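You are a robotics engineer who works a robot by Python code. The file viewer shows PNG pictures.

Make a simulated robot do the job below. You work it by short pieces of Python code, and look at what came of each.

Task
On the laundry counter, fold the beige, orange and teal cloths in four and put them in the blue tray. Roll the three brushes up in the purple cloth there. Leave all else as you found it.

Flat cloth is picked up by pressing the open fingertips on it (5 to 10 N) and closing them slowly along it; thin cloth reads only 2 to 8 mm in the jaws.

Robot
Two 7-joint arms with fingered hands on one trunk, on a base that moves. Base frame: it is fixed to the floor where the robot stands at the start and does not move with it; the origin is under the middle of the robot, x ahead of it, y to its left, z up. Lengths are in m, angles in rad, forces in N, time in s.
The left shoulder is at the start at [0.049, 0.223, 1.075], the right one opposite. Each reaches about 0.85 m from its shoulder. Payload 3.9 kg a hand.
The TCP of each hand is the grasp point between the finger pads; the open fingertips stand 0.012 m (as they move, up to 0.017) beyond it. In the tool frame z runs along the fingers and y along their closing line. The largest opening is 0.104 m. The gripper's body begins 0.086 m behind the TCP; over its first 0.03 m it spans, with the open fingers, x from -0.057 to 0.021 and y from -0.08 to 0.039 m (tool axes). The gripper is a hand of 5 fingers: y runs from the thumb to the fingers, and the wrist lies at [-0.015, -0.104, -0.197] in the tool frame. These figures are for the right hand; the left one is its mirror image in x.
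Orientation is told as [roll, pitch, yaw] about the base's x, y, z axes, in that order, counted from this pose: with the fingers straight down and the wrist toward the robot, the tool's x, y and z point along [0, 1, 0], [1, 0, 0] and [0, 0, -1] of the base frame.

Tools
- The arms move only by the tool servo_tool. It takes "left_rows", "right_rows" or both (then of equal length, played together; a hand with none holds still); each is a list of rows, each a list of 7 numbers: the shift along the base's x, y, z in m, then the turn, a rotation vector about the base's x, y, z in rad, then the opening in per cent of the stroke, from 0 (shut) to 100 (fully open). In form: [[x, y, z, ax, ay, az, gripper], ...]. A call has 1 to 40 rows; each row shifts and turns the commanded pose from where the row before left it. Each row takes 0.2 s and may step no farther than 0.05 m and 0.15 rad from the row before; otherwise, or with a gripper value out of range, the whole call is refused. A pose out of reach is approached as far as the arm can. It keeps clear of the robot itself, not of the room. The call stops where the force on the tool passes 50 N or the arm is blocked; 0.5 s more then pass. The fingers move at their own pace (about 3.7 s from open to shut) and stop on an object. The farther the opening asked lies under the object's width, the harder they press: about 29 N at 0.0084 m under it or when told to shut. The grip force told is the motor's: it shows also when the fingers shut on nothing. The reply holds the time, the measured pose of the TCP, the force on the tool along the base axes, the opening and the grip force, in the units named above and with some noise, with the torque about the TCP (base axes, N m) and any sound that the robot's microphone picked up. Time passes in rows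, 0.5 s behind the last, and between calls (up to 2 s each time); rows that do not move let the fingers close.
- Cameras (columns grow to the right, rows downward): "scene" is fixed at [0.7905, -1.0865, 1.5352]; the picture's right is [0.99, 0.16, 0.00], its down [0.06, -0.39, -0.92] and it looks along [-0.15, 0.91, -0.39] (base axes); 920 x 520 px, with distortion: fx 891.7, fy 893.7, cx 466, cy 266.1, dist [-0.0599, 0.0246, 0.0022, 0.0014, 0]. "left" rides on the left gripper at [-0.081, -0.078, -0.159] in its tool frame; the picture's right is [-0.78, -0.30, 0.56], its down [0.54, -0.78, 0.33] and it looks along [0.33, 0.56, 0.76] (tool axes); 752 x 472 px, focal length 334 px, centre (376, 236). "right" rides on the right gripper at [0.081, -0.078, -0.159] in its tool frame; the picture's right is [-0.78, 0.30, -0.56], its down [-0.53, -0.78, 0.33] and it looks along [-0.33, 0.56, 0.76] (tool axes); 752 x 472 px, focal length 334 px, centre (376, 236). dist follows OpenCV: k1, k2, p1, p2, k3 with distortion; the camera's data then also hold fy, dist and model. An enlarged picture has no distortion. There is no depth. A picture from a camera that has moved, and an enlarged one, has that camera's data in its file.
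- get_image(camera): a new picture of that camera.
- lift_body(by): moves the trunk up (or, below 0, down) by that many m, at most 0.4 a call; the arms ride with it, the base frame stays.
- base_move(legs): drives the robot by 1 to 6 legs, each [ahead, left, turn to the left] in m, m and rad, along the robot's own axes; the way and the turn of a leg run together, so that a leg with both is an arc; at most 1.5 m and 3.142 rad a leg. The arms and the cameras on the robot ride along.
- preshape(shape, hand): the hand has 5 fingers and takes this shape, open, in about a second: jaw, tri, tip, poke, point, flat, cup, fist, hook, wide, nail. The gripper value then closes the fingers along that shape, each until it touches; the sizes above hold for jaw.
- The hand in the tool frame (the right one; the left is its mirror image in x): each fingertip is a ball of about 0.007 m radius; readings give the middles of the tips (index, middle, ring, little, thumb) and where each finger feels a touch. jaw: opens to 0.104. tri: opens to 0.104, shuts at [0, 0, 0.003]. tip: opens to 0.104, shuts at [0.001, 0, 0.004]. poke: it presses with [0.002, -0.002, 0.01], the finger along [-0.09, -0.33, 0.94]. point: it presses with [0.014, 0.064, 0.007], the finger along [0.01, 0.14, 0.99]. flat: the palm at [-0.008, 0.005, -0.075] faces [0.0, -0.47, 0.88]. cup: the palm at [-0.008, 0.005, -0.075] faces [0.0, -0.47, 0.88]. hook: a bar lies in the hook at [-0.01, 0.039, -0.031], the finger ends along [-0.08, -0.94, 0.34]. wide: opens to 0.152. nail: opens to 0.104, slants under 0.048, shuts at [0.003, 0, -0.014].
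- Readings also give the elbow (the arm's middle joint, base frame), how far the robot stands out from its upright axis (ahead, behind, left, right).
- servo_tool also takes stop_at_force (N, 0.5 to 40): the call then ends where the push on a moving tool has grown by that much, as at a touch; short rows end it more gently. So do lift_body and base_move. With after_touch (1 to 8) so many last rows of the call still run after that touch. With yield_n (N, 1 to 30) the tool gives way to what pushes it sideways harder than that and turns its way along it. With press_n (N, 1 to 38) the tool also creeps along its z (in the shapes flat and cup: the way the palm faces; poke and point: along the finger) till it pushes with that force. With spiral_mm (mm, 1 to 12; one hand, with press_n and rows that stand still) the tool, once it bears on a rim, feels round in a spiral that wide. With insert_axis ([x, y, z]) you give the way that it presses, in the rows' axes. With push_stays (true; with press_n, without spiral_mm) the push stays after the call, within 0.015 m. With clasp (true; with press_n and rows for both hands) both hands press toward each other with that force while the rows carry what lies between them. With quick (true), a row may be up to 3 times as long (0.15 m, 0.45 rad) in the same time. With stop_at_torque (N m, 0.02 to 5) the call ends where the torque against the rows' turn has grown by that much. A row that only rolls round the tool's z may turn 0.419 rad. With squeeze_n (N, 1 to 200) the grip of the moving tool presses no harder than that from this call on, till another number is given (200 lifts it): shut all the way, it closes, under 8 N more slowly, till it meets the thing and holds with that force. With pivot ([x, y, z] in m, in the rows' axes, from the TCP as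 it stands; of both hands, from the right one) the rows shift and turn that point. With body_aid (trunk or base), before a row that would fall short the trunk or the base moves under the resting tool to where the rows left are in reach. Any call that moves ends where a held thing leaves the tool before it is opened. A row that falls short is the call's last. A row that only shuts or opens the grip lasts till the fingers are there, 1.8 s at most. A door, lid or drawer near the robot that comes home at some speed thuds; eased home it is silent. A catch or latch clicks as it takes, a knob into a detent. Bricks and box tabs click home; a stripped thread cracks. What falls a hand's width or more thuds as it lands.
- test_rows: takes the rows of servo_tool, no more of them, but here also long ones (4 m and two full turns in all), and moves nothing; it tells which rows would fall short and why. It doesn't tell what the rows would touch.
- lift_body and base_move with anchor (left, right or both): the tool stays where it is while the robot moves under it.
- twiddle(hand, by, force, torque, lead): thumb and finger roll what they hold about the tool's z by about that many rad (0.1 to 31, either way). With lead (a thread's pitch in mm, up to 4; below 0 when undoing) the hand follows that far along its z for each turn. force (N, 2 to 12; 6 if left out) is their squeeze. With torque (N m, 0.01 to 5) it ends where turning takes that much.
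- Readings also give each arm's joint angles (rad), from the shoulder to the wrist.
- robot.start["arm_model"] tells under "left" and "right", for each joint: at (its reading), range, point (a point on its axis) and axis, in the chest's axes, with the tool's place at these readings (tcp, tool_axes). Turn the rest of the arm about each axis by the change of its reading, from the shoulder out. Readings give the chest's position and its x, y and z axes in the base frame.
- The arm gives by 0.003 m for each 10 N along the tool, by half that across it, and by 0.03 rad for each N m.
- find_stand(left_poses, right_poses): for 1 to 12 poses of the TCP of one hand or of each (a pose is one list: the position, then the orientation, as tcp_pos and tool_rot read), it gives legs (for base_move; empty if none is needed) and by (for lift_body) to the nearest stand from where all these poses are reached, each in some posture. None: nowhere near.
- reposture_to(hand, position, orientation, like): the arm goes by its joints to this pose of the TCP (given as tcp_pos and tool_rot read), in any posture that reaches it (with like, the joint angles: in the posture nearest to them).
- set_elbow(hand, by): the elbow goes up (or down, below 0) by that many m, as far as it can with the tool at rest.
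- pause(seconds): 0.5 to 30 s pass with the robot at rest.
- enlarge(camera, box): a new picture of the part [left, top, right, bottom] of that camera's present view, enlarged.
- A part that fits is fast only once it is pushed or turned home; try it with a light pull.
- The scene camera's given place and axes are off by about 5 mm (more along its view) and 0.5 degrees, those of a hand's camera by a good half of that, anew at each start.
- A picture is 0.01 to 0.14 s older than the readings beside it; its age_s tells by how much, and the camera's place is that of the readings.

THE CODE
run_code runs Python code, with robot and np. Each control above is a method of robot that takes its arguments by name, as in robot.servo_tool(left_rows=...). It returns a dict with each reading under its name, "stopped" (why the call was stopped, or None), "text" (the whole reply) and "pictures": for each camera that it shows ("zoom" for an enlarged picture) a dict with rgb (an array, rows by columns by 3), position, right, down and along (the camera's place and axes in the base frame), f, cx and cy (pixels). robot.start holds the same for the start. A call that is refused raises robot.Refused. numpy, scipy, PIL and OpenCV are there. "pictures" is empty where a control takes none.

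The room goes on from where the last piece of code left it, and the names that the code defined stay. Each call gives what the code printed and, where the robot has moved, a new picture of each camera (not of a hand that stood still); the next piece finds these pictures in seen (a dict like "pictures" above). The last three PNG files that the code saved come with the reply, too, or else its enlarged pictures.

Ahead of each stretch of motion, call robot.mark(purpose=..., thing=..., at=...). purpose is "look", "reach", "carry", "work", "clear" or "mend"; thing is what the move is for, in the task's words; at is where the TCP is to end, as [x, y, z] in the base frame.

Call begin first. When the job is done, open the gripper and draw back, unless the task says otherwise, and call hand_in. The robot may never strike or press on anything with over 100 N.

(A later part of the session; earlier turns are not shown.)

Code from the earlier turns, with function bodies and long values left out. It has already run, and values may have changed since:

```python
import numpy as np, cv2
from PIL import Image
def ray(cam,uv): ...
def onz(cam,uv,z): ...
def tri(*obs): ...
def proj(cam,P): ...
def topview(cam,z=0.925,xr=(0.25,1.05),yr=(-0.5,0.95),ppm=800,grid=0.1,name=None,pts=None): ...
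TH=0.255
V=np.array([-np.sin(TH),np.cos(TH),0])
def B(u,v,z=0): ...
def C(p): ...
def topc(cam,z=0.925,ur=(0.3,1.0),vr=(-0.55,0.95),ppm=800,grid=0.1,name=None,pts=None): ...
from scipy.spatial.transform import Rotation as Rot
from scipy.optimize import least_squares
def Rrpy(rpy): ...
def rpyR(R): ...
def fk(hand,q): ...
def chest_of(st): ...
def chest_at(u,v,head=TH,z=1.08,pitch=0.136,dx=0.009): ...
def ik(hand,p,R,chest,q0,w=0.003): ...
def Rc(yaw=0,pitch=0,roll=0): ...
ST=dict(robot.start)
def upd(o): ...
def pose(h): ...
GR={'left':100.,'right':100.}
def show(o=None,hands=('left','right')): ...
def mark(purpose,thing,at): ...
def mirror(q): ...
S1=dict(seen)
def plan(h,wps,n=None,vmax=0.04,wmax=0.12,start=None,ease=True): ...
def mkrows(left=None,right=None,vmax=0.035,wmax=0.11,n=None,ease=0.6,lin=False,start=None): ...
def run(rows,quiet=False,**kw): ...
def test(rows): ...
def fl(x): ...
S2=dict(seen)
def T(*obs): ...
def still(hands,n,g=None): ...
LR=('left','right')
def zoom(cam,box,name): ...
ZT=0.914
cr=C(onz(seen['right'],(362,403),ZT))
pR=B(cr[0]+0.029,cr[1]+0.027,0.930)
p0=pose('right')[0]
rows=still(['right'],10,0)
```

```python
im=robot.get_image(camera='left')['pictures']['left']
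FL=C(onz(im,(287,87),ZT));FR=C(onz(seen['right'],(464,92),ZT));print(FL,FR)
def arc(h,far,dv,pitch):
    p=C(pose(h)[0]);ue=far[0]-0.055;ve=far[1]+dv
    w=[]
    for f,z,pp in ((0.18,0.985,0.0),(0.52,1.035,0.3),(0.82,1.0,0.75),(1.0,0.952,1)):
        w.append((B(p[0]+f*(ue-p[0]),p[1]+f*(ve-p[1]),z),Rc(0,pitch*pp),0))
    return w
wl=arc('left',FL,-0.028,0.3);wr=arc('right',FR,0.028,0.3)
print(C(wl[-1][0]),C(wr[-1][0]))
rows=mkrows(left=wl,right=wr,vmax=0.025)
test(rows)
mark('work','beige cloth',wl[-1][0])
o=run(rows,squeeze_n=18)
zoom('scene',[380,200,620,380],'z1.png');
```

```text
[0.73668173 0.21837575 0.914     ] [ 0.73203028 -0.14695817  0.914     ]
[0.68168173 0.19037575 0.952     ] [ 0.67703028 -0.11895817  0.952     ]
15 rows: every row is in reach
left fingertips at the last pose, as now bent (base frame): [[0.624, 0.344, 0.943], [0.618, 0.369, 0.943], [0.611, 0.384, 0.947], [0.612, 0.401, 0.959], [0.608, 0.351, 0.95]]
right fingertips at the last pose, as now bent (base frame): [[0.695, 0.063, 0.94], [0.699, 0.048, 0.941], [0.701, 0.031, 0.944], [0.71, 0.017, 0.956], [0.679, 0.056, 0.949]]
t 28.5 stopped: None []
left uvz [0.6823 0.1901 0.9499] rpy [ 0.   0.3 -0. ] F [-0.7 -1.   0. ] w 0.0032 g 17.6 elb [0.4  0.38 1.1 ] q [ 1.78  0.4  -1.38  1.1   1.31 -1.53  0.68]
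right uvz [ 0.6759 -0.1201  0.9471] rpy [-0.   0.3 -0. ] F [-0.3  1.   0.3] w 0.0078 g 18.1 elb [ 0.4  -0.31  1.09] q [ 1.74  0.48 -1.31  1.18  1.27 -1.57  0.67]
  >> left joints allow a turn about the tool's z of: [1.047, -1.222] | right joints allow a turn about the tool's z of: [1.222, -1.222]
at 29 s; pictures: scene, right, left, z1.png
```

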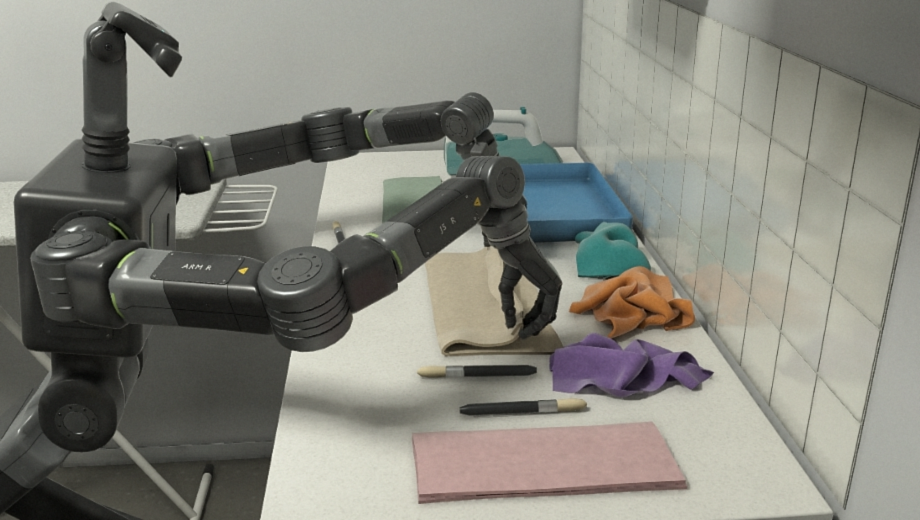

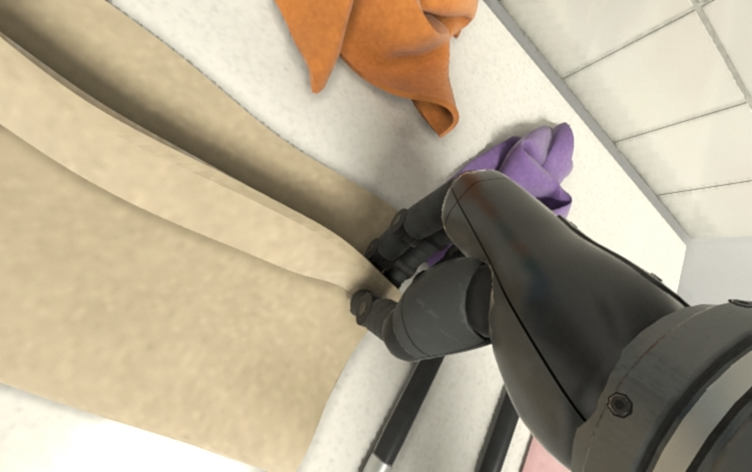

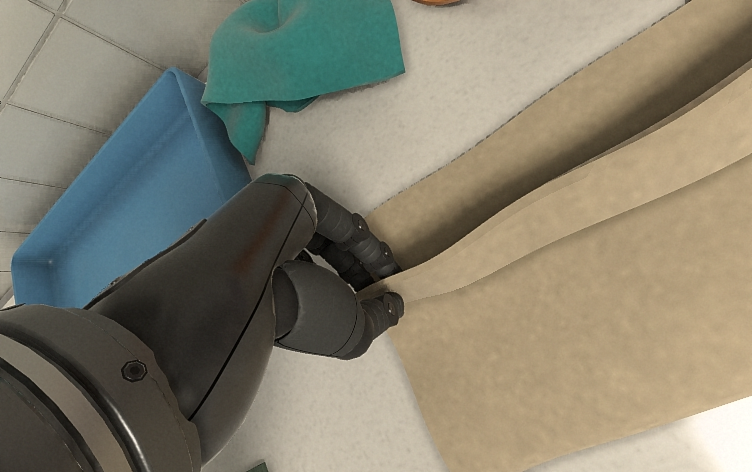

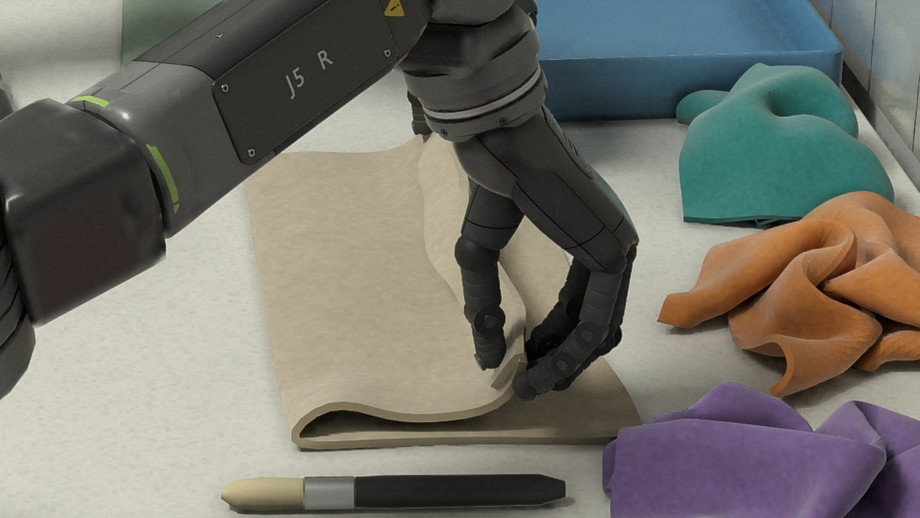

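```python
pl,pr=pose('left')[0],pose('right')[0]
mark('clear','beige cloth',pl+B(0.02,0,0.004))
rows=mkrows(left=[(pl+B(0.012,0,0.003),None,22),(pl+B(0.02,0,0.004),None,42)],right=[(pr+B(0.012,0,0.005),None,22),(pr+B(0.02,0,0.006),None,42)],n=8,ease=0)
o=run(rows)
zoom('scene',[380,200,620,380],'z1.png');
```

```text
t 31.4 stopped: None []
left uvz [0.7022 0.1902 0.954 ] rpy [-0.   0.3  0. ] F [-0.6 -0.  -0.4] w 0.0424 g 0.0 elb [0.41 0.36 1.11] q [ 1.8   0.33 -1.37  0.96  1.31 -1.52  0.6 ]
right uvz [ 0.6968 -0.1203  0.9533] rpy [-0.01  0.3  -0.  ] F [ 0.1  0.2 -0.2] w 0.0422 g 0.0 elb [ 0.4  -0.29  1.1 ] q [ 1.76  0.41 -1.31  1.03  1.26 -1.56  0.59]
  >> left joints allow a turn about the tool's z of: [0.873, -1.047] | right joints allow a turn about the tool's z of: [1.047, -1.047]
at 31 s; pictures: scene, right, left, z1.png
```

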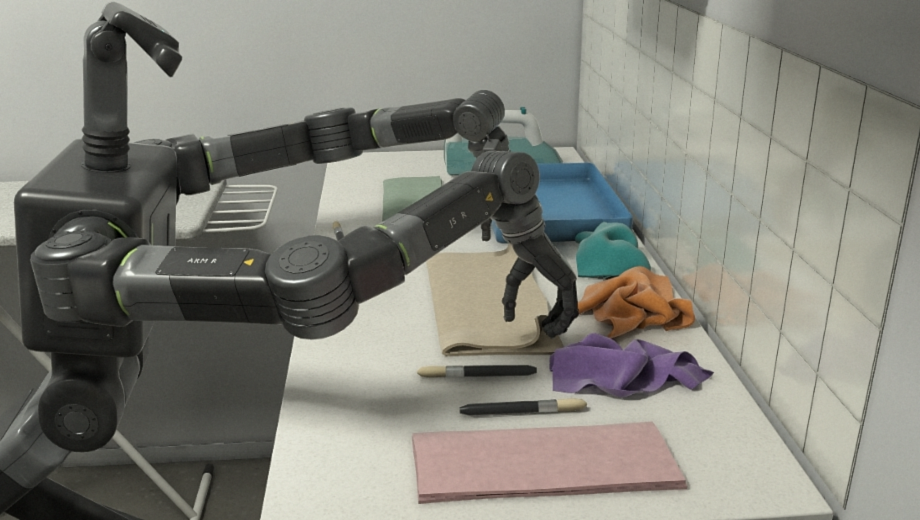

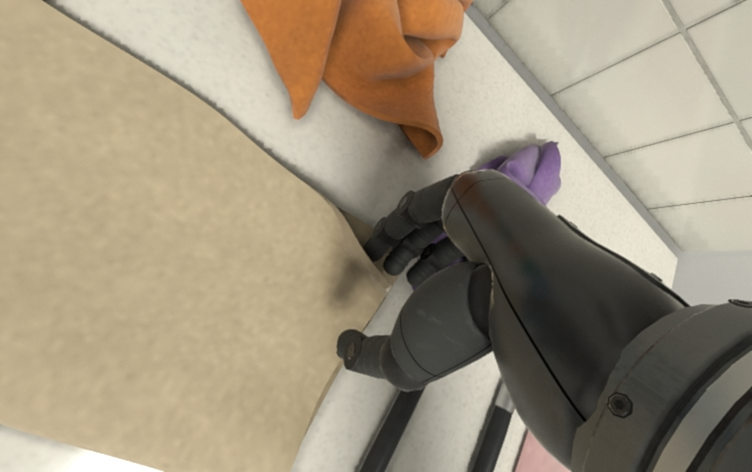

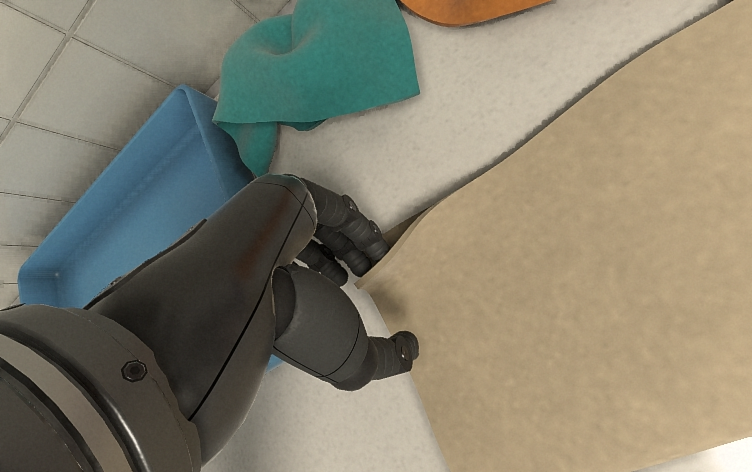

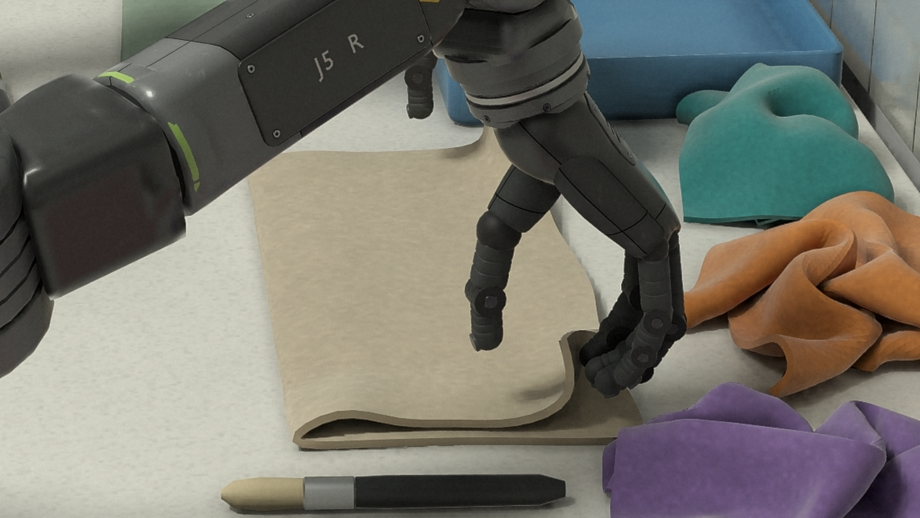

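```python
pl,pr=pose('left')[0],pose('right')[0]
mark('clear','beige cloth',B(0.64,0.30,1.08))
rows=mkrows(left=[(pl+B(0.018,0,0.015),Rc(0,0.22),50),(pl+B(0.015,0.01,0.06),Rc(0,0.1),60),(B(0.60,0.30,1.08),Rc(-0.5,0),70)],
            right=[(pr+B(0.018,0,0.015),Rc(0,0.22),50),(pr+B(0.015,0,0.06),Rc(0.1,0.1),55),(B(0.60,-0.08,1.08),Rc(0.7,0),55)])
test(rows)
o=run(rows)
def base_to(u,v,head=TH):
    x,y,a=ST['robot x, y, heading'];t=B(u,v)[:2]-[x,y]
    return upd(robot.base_move(legs=[[float(t[0]*np.cos(a)+t[1]*np.sin(a)),float(-t[0]*np.sin(a)+t[1]*np.cos(a)),float(head-a)]]))
S3={k:robot.get_image(camera=k)['pictures'][k] for k in ('left','right','scene')}
mark('reach','beige cloth',B(0.64,0.01,1.08))
o=base_to(0.085,0.14);show(o);print(ST['robot x, y, heading'],C([*ST['robot x, y, heading'][:2],0]))
zoom('scene',[380,200,620,380],'z1.png');
```

```text
9 rows: every row is in reach
left fingertips at the last pose, as now bent (base frame): [[0.531, 0.429, 1.076], [0.535, 0.445, 1.076], [0.539, 0.462, 1.08], [0.545, 0.476, 1.092], [0.475, 0.449, 1.077]]
right fingertips at the last pose, as now bent (base frame): [[0.612, 0.102, 1.076], [0.626, 0.092, 1.076], [0.64, 0.082, 1.079], [0.653, 0.075, 1.092], [0.583, 0.051, 1.078]]
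t 34.4 stopped: None []
left uvz [0.5992 0.3004 1.0801] rpy [ 0.    0.01 -0.5 ] F [-0.3  0.3 -0.1] w 0.0736 g 0.0 elb [0.3  0.52 1.12] q [ 1.9   0.9  -1.18  1.56  1.57 -1.48  0.18]
right uvz [ 0.599  -0.0783  1.0815] rpy [0.   0.01 0.7 ] F [-0.1  0.1 -0.1] w 0.0564 g 0.1 elb [ 0.36 -0.36  1.12] q [ 1.85  0.65 -1.12  1.55  1.53 -1.49  0.23]
  >> left joints allow a turn about the tool's z of: [1.396, -2.618] | right joints allow a turn about the tool's z of: [2.618, -1.396]
t 36.2 stopped: None []
left uvz [0.6383 0.3898 1.0804] rpy [ 0.    0.01 -0.5 ] F [-0.2 -0.3 -0.2] w 0.0736 g 0.1 elb [0.34 0.61 1.12] q [ 1.9   0.9  -1.18  1.56  1.57 -1.48  0.18]
right uvz [0.6376 0.0113 1.0818] rpy [-0.    0.01  0.69] F [-0.3  0.3  0.1] w 0.0564 g 0.1 elb [ 0.4  -0.27  1.12] q [ 1.85  0.65 -1.12  1.55  1.53 -1.49  0.23]
[0.0468, 0.153, 0.261] [0.08388019 0.1362474  0.        ]
at 36 s; pictures: scene, right, left, z1.png
```

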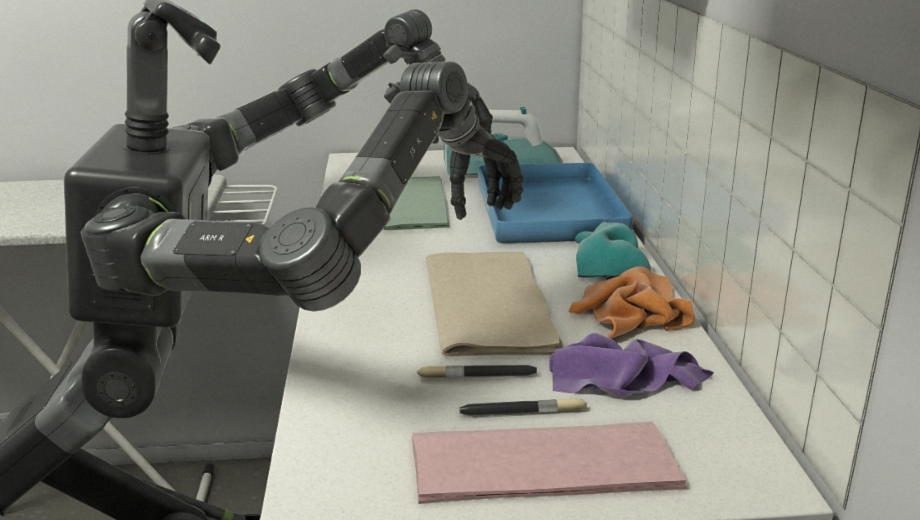

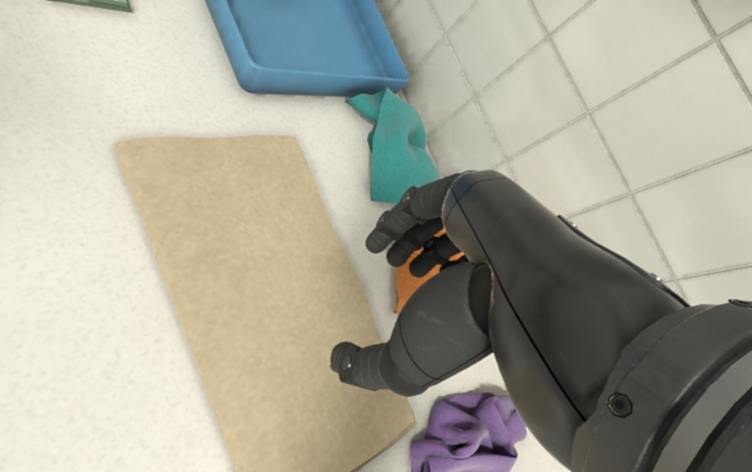

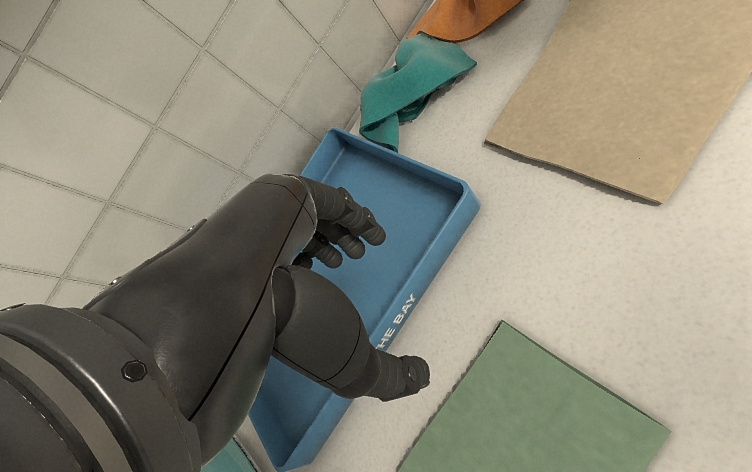

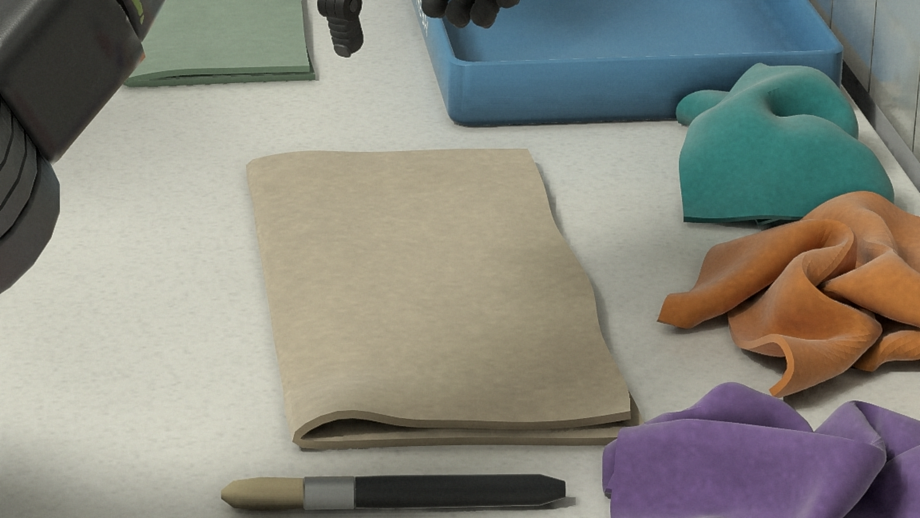

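```python
S4=dict(seen)
zc2=robot.enlarge(camera='scene',box=[300,90,680,290])['pictures']['zoom']
zc3=robot.enlarge(camera='scene',box=[300,290,720,520])['pictures']['zoom']
zc4=robot.enlarge(camera='scene',box=[380,200,620,380])['pictures']['zoom']
teal0=tri((S2['left'],(367,52)),(S4['left'],(477,65)),(S4['right'],(371,200)));print('teal corner',C(teal0[0]),teal0[1])
pk=[onz(S1['right'],p,0.921) for p in ((342,220),(409,267),(402,105))];print(C(np.array(pk)))
gr=onz(S4['left'],(502,320),0.92);gr2=onz(S4['left'],(670,431),0.92);print(C(gr),C(gr2),C(onz(S1['left'],(500,265),0.92)),C(onz(S1['left'],(566,377),0.92)))
obs=[(zc2,(579,407),B(0.7735,0.2195,0.914)),(zc2,(95,432),B(0.4146,0.2137,0.914)),(zc3,(90,164),B(0.425,-0.1457,0.914)),
     (zc4,(683,217),teal0[0]),(zc3,(246,319),pk[0]),(zc3,(261,453),pk[1]),(zc3,(772,294),pk[2])]
def corr(cam,x):
    c=dict(cam);Rm=Rot.from_rotvec(x[:3]).as_matrix()
    c['position']=np.array(cam['position'])+x[3:]
    for k in ('right','down','along'): c[k]=Rm@np.array(cam[k])
    return c
def f(x):
    r=[(proj(corr(c,x),P)-uv)/c['f']*1.3/0.002 for c,uv,P in obs]
    return np.r_[np.concatenate(r),x[:3]/0.008,x[3:]/0.006]
s=least_squares(f,np.zeros(6));XS=s.x;print(XS,np.round(f(np.zeros(6))[:14]*2,1),np.round(s.fun[:14]*2,1))
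def SC(cam): return corr(cam,XS)
print('tray NR',T((S4['left'],(468,183)),(S4['right'],(240,64)),(S1['left'],(528,152))))
print('tray FR',T((S4['left'],(333,127)),(S4['right'],(409,80)),(S1['left'],(442,48))))
topc(SC(S4['scene']),z=0.95,name='t3.png')
a=topc(S4['left'],z=0.922,vr=(0,0.8));b=topc(S4['right'],z=0.922,vr=(-0.3,0.5))
Image.fromarray(np.hstack([a,b])).save('t1.png')
a=topc(S3['left'],z=0.922,vr=(-0.2,0.6));b=topc(S3['right'],z=0.922,vr=(-0.3,0.5))
Image.fromarray(np.hstack([a,b])).save('t2.png')
```

```text
teal corner [0.8182697  0.11298685 0.91284692] [0.0018, 0.0013, 0.0011]
[[ 0.51522771 -0.32954394  0.921     ]
 [ 0.5138057  -0.45243992  0.921     ]
 [ 0.80626423 -0.33777471  0.921     ]]
[0.62179008 0.36825099 0.92      ] [0.49561269 0.36790335 0.92      ] [0.62172495 0.36796221 0.92      ] [0.49489183 0.36865603 0.92      ]
[-0.01061575 -0.00116568 -0.01519696 -0.01169788  0.01312536 -0.00325719] [11.4 13.8 13.4 10.9 10.3 10.7  9.6 13.   7.2  3.4  2.   6.1 -1.7  8. ] [ 2.1  1.4  1.3  0.5  1.   2.8  1.4  0.6  1.4 -3.4 -1.9  1.1 -4.5 -2.2]
tray NR (array([0.6971, 0.2766, 0.9636]), [0.0047, 0.0086, 0.004])
tray FR (array([0.951 , 0.2716, 0.9565]), [0.0023, 0.0012, 0.0025])
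at 36 s; pictures: t3.png, t1.png, t2.png
```

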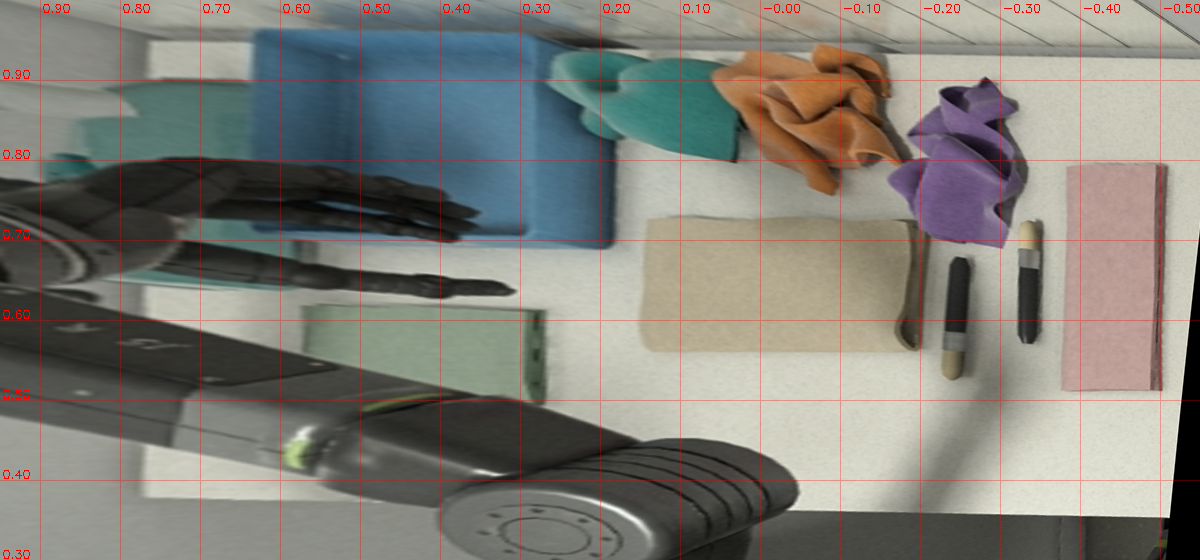

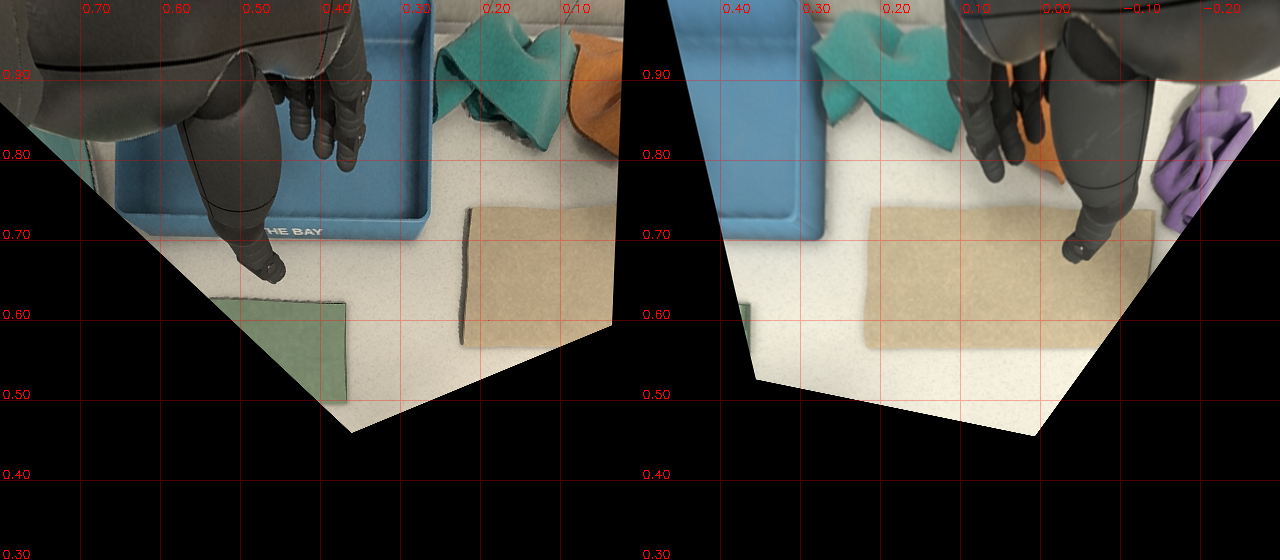

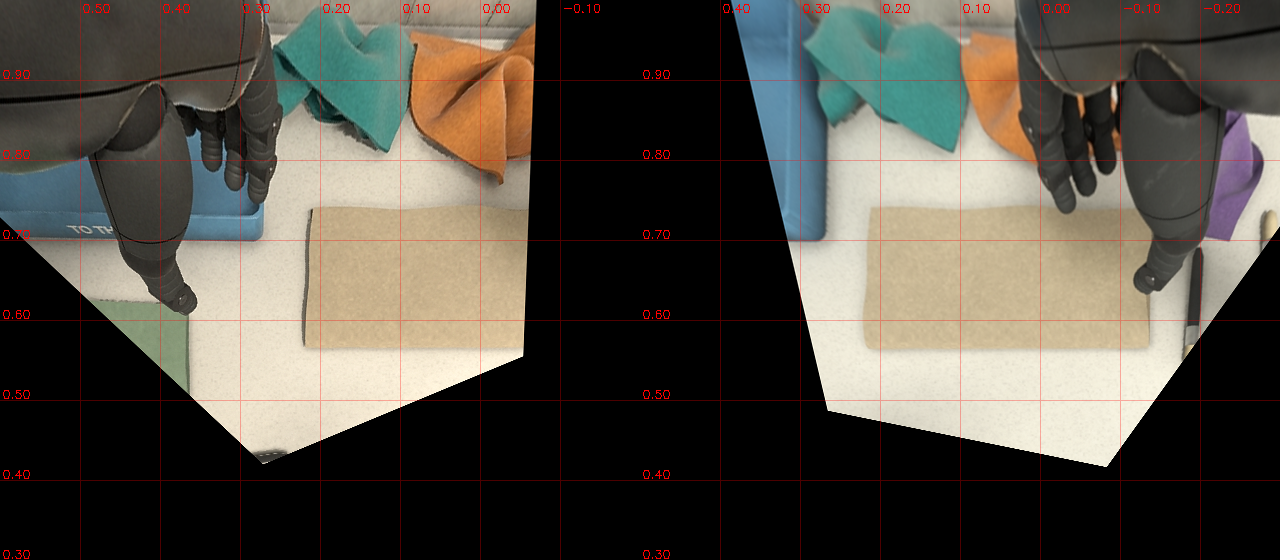

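```python
R2=Rc(np.pi/2,0,-0.075)
pR=B(0.65,0.194,0.934)
rows=mkrows(right=[(B(0.648,0.17,1.01),Rc(1.45,0,-0.06),55),(pR,R2,55)])
test(rows)
mark('reach','beige cloth',pR)
o=run(rows)
o=run(still(['right'],5),press_n=6)
print(ST['right_fingertips'],[ (k,o[k]) for k in o if 'feel' in k])
zoom('scene',[380,180,620,330],'z1.png');zoom('left',[430,60,730,250],'z2.png');
```

```text
11 rows: every row is in reach
right fingertips at the last pose, as now bent (base frame): [[0.566, 0.384, 0.926], [0.583, 0.388, 0.926], [0.599, 0.393, 0.929], [0.612, 0.4, 0.942], [0.59, 0.316, 0.933]]
t 39.4 stopped: None []
right uvz [0.6514 0.1935 0.9334] rpy [-0.    0.08  1.57] F [0.1 0.1 0.1] w 0.0564 g 0.1 elb [ 0.46 -0.11  1.06] q [ 1.63  0.13 -1.16  1.05  1.65 -1.42 -0.68]
  >> right joints allow a turn about the tool's z of: [2.793, -0.524]
t 40.7 stopped: None [('right_touch', [[0.0104, 0.0372, 0.0118], None, None, None, None])]
right uvz [0.6514 0.1935 0.9241] rpy [-0.    0.08  1.57] F [-0.4  0.4  4.5] w 0.0568 g 0.1 elb [ 0.46 -0.11  1.05] q [ 1.61  0.13 -1.17  1.05  1.64 -1.41 -0.68]
  >> left_mean force: [-0.34, 0.09, -0.18] | right_mean force: [-0.13, 0.2, 1.03] | right_touch: [[0.0104, 0.0372, 0.0118], -, -, -, -] | right joints allow a turn about the tool's z of: [2.793, -0.524]
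[[0.0063, 0.0349, 0.0038], [-0.0112, 0.0347, 0.004], [-0.0281, 0.0357, 0.0015], [-0.0426, 0.0382, -0.0113], [0.0, -0.0368, 0.0029]] []
at 41 s; pictures: scene, right, z1.png, z2.png
```

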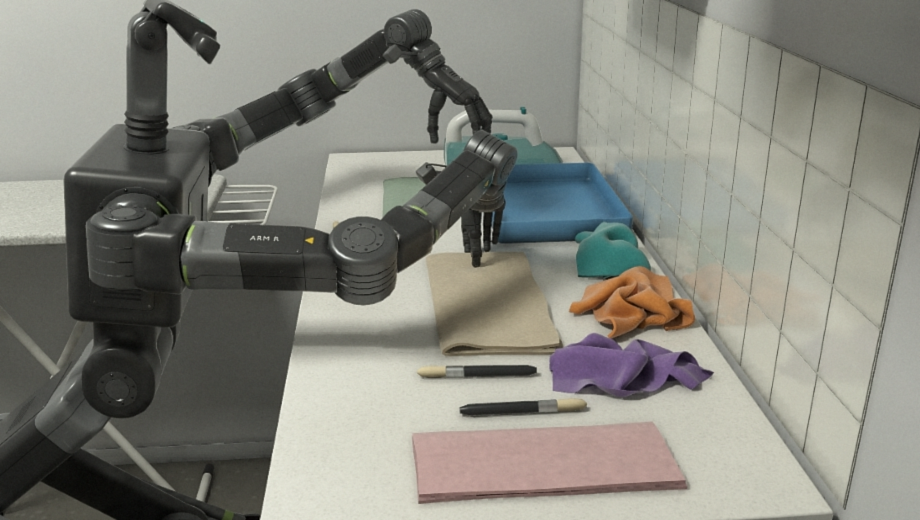

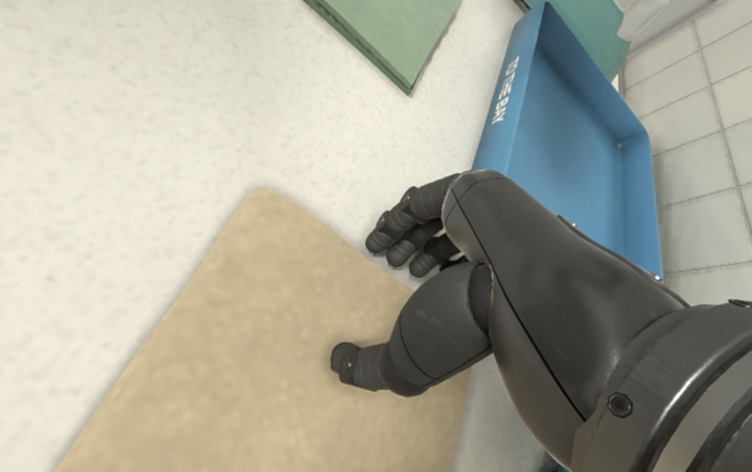

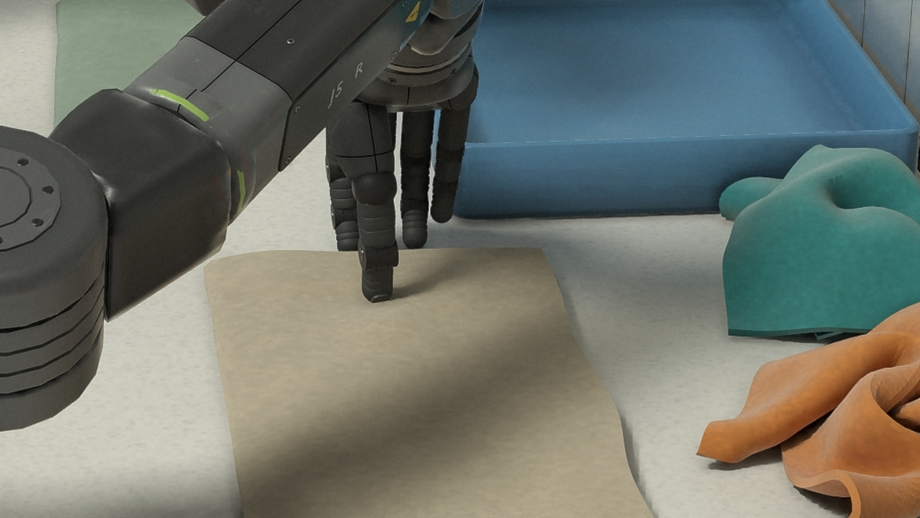

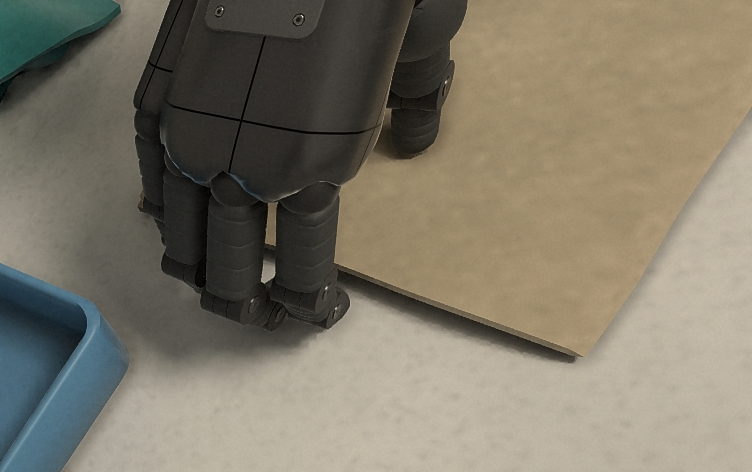

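```python
def pinch_rows(h,dirv,n=12,gend=0,frac=1.0,tail=2):
    "close from the present opening; the hand shifts along dirv so that one side stays"
    g0=GR[h];gg=np.linspace(g0,gend,n+1);rows=[]
    for i in range(n):
        d=frac*(max(gg[i],10)-max(gg[i+1],10))/100*0.104/2
        rows.append([*fl(d*np.array(dirv)),0,0,0,float(gg[i+1])])
    return {h+'_rows':rows+[[0,0,0,0,0,0,float(gend)]]*tail}
mark('work','beige cloth',pose('right')[0]-0.023*V)
o=run(pinch_rows('right',-V),press_n=6,squeeze_n=18)
print(ST['right_fingertips'])
zoom('scene',[380,180,620,330],'z1.png');zoom('left',[430,30,730,220],'z2.png');
```

```text
t 44.0 stopped: None []
right uvz [0.6505 0.1706 0.9246] rpy [-0.    0.07  1.57] F [-1.4  1.4  6.2] w 0.0104 g 18.3 elb [ 0.46 -0.13  1.05] q [ 1.6   0.19 -1.15  1.11  1.65 -1.43 -0.69]
  >> left_mean force: [-0.61, 0.18, -0.15] | right_mean force: [-1.32, 1.36, 6.42] | right joints allow a turn about the tool's z of: [2.967, -0.698]
[[0.0062, 0.0156, 0.0041], [-0.0105, 0.011, 0.0027], [-0.0271, 0.0092, -0.0004], [-0.0417, 0.0097, -0.0118], [-0.0002, -0.0064, -0.0001]]
at 45 s; pictures: scene, right, z1.png, z2.png
```

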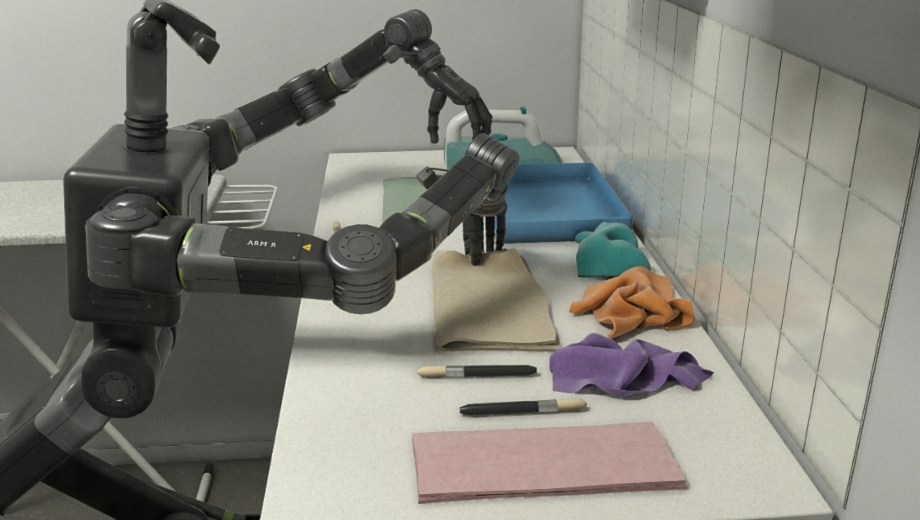

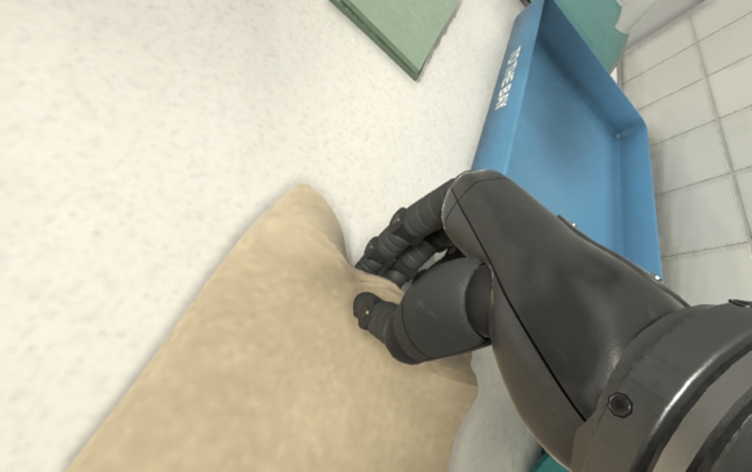

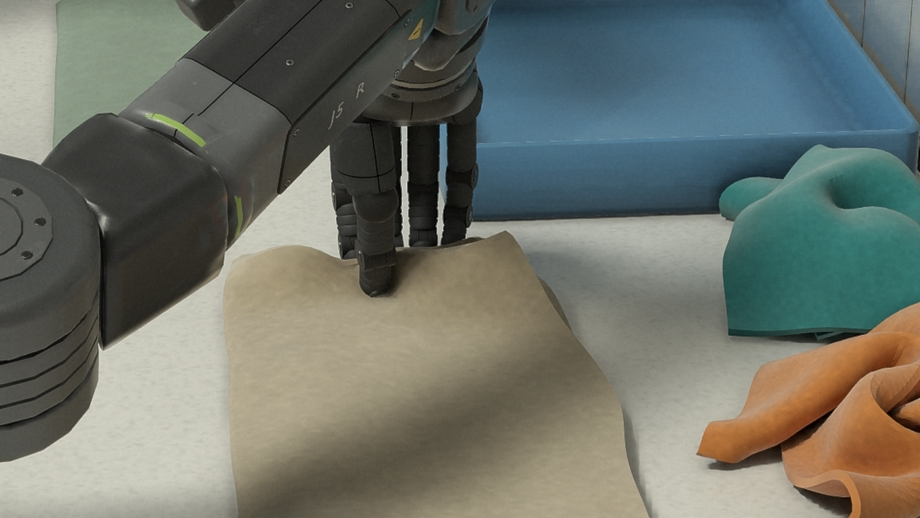

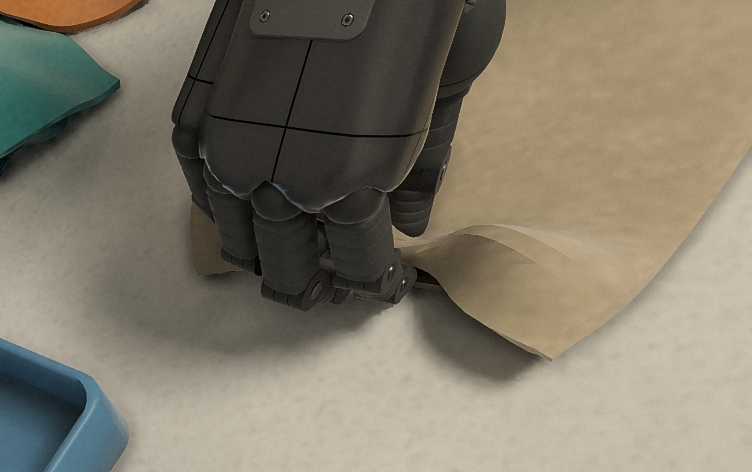

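```python
p=pose('right')[0]
mark('work','beige cloth',p+B(0,-0.03,0.05))
o=run(mkrows(right=[(p+B(0,-0.004,0.02),),(p+B(0,-0.03,0.05),Rc(np.pi/2,0,-0.03))],vmax=0.015))
zoom('scene',[380,180,620,330],'z1.png');zoom('left',[430,0,730,190],'z2.png');zoom('right',[230,150,530,400],'z3.png');
```

```text
t 46.4 stopped: None []
right uvz [0.6512 0.1397 0.9717] rpy [0.01 0.03 1.57] F [0.1 0.2 0. ] w 0.0056 g 18.7 elb [ 0.46 -0.15  1.06] q [ 1.64  0.25 -1.08  1.13  1.7  -1.51 -0.69]
  >> right joints allow a turn about the tool's z of: [3.142, -0.698]
at 46 s; pictures: scene, right, z1.png, z2.png, z3.png
```

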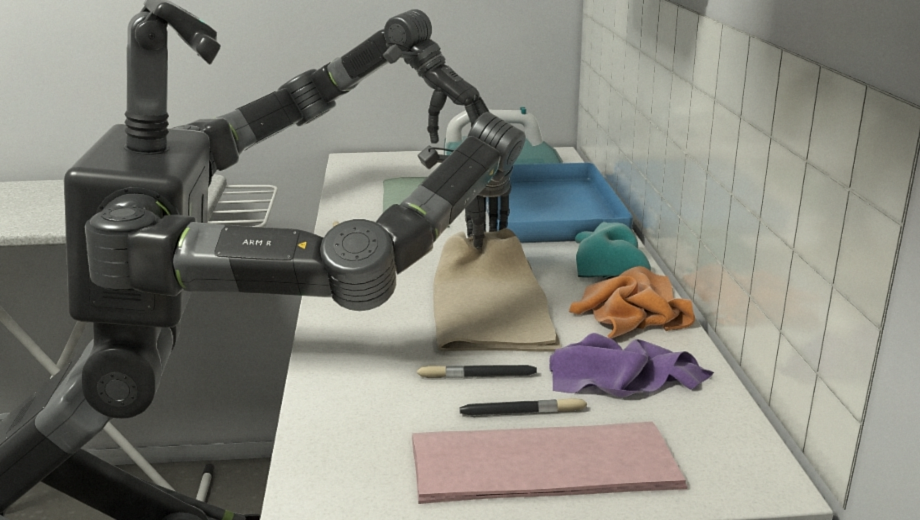

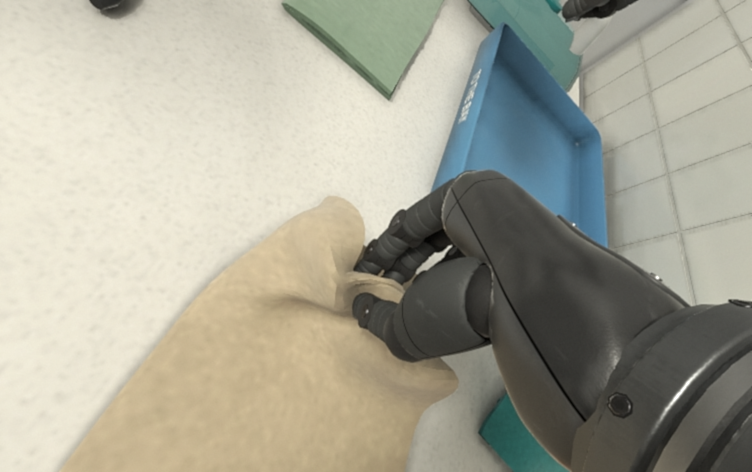

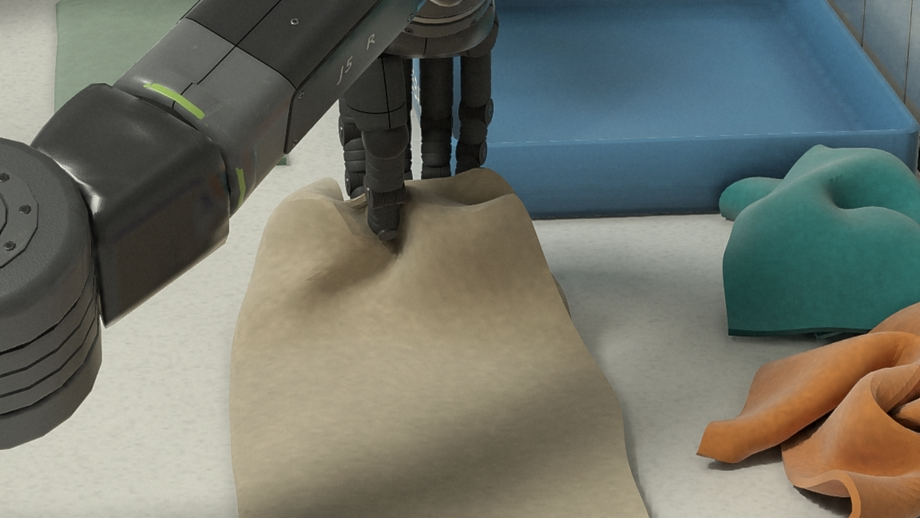

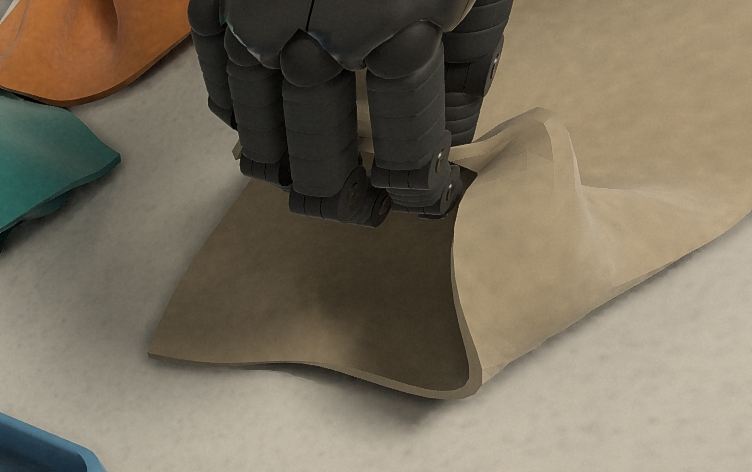

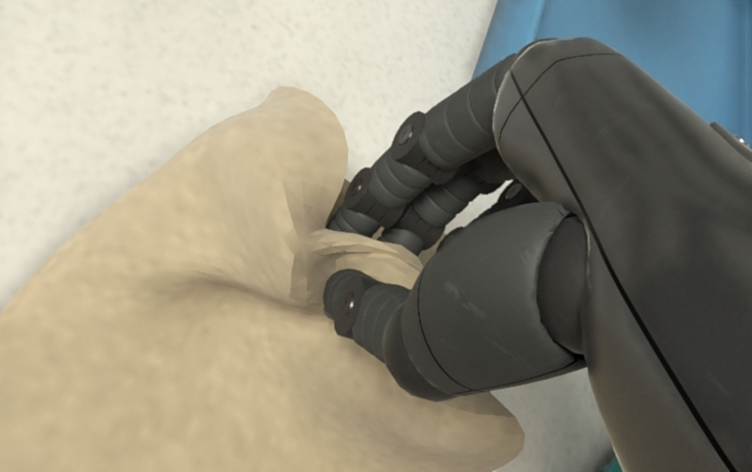

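```python
z2=zoom('left',[430,0,730,190],'z2.png')
for p in ((148,355),(230,362),(300,366),(370,384),(440,397)): print(np.round(C(onz(z2,p,0.914)),4))
print(ST['right_fingertips'],ST['right_wrist_torque'])
a=topc(z2,z=0.914,ur=(0.5,0.8),vr=(0.05,0.35),ppm=2000,grid=0.05,name='t1.png')
```

```text
[0.7394 0.2107 0.914 ]
[0.7027 0.2038 0.914 ]
[0.6754 0.1977 0.914 ]
[0.6477 0.1976 0.914 ]
[0.6238 0.1958 0.914 ]
[[0.0058, 0.012, 0.0045], [-0.0111, 0.0092, 0.0029], [-0.0277, 0.0086, 0.0009], [-0.0433, 0.0068, -0.0111], [-0.0003, -0.0068, 0.0019]] [-0.02, -0.01, 0.01]
at 46 s; pictures: z2.png, t1.png
```

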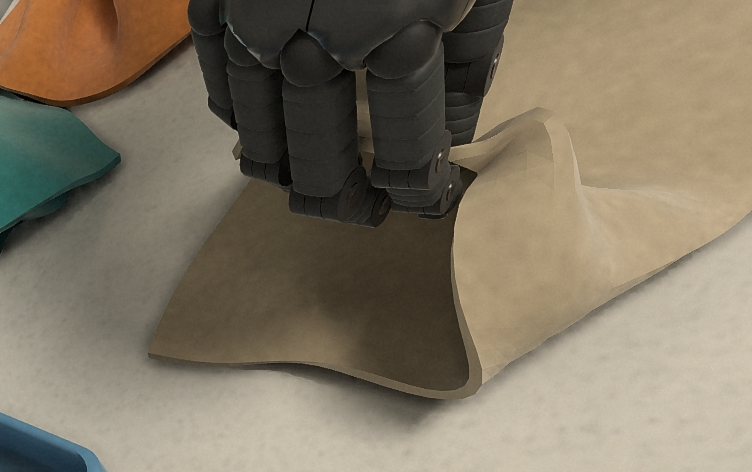

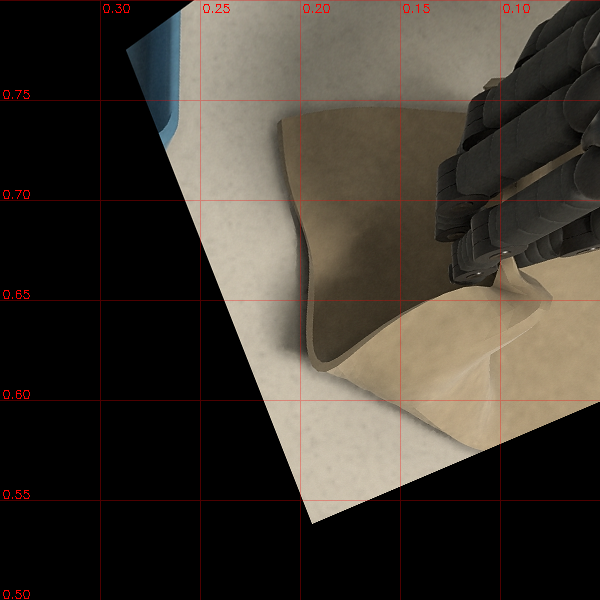

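```python
pR=B(0.652,0.162,0.932)
mark('mend','beige cloth',pR)
o=run(mkrows(right=[(B(0.652,0.169,0.936),Rc(np.pi/2,0,-0.04),0)],vmax=0.02),quiet=True)
o=run(mkrows(right=[(B(0.652,0.168,0.935),None,20),(B(0.652,0.162,0.934),Rc(np.pi/2,0,-0.03),64)],n=10,ease=0),quiet=True)
o=run(still(['right'],6),press_n=9)
print(ST['right_fingertips'],C(ST['right_wrist_torque']))
zoom('scene',[380,180,620,330],'z1.png');z2=zoom('left',[430,0,730,190],'z2.png');zoom('right',[230,150,530,400],'z3.png');
```

```text
t 52.5 stopped: None []
right uvz [0.6519 0.1619 0.9265] rpy [-0.    0.04  1.57] F [0.7 0.7 8.7] w 0.0676 g 0.1 elb [ 0.46 -0.14  1.04] q [ 1.56  0.22 -1.1   1.13  1.64 -1.43 -0.7 ]
  >> left_mean force: [-0.29, 0.34, -0.34] | right_mean force: [0.2, 0.67, 4.78] | right joints allow a turn about the tool's z of: [3.142, -0.698]
[[0.0056, 0.0392, 0.004], [-0.0105, 0.0392, 0.0047], [-0.028, 0.041, -0.0007], [-0.0432, 0.0424, -0.0131], [-0.0021, -0.0407, 0.0032]] [-0.29869272 -0.03581425  0.03      ]
at 53 s; pictures: scene, right, z1.png, z2.png, z3.png
```

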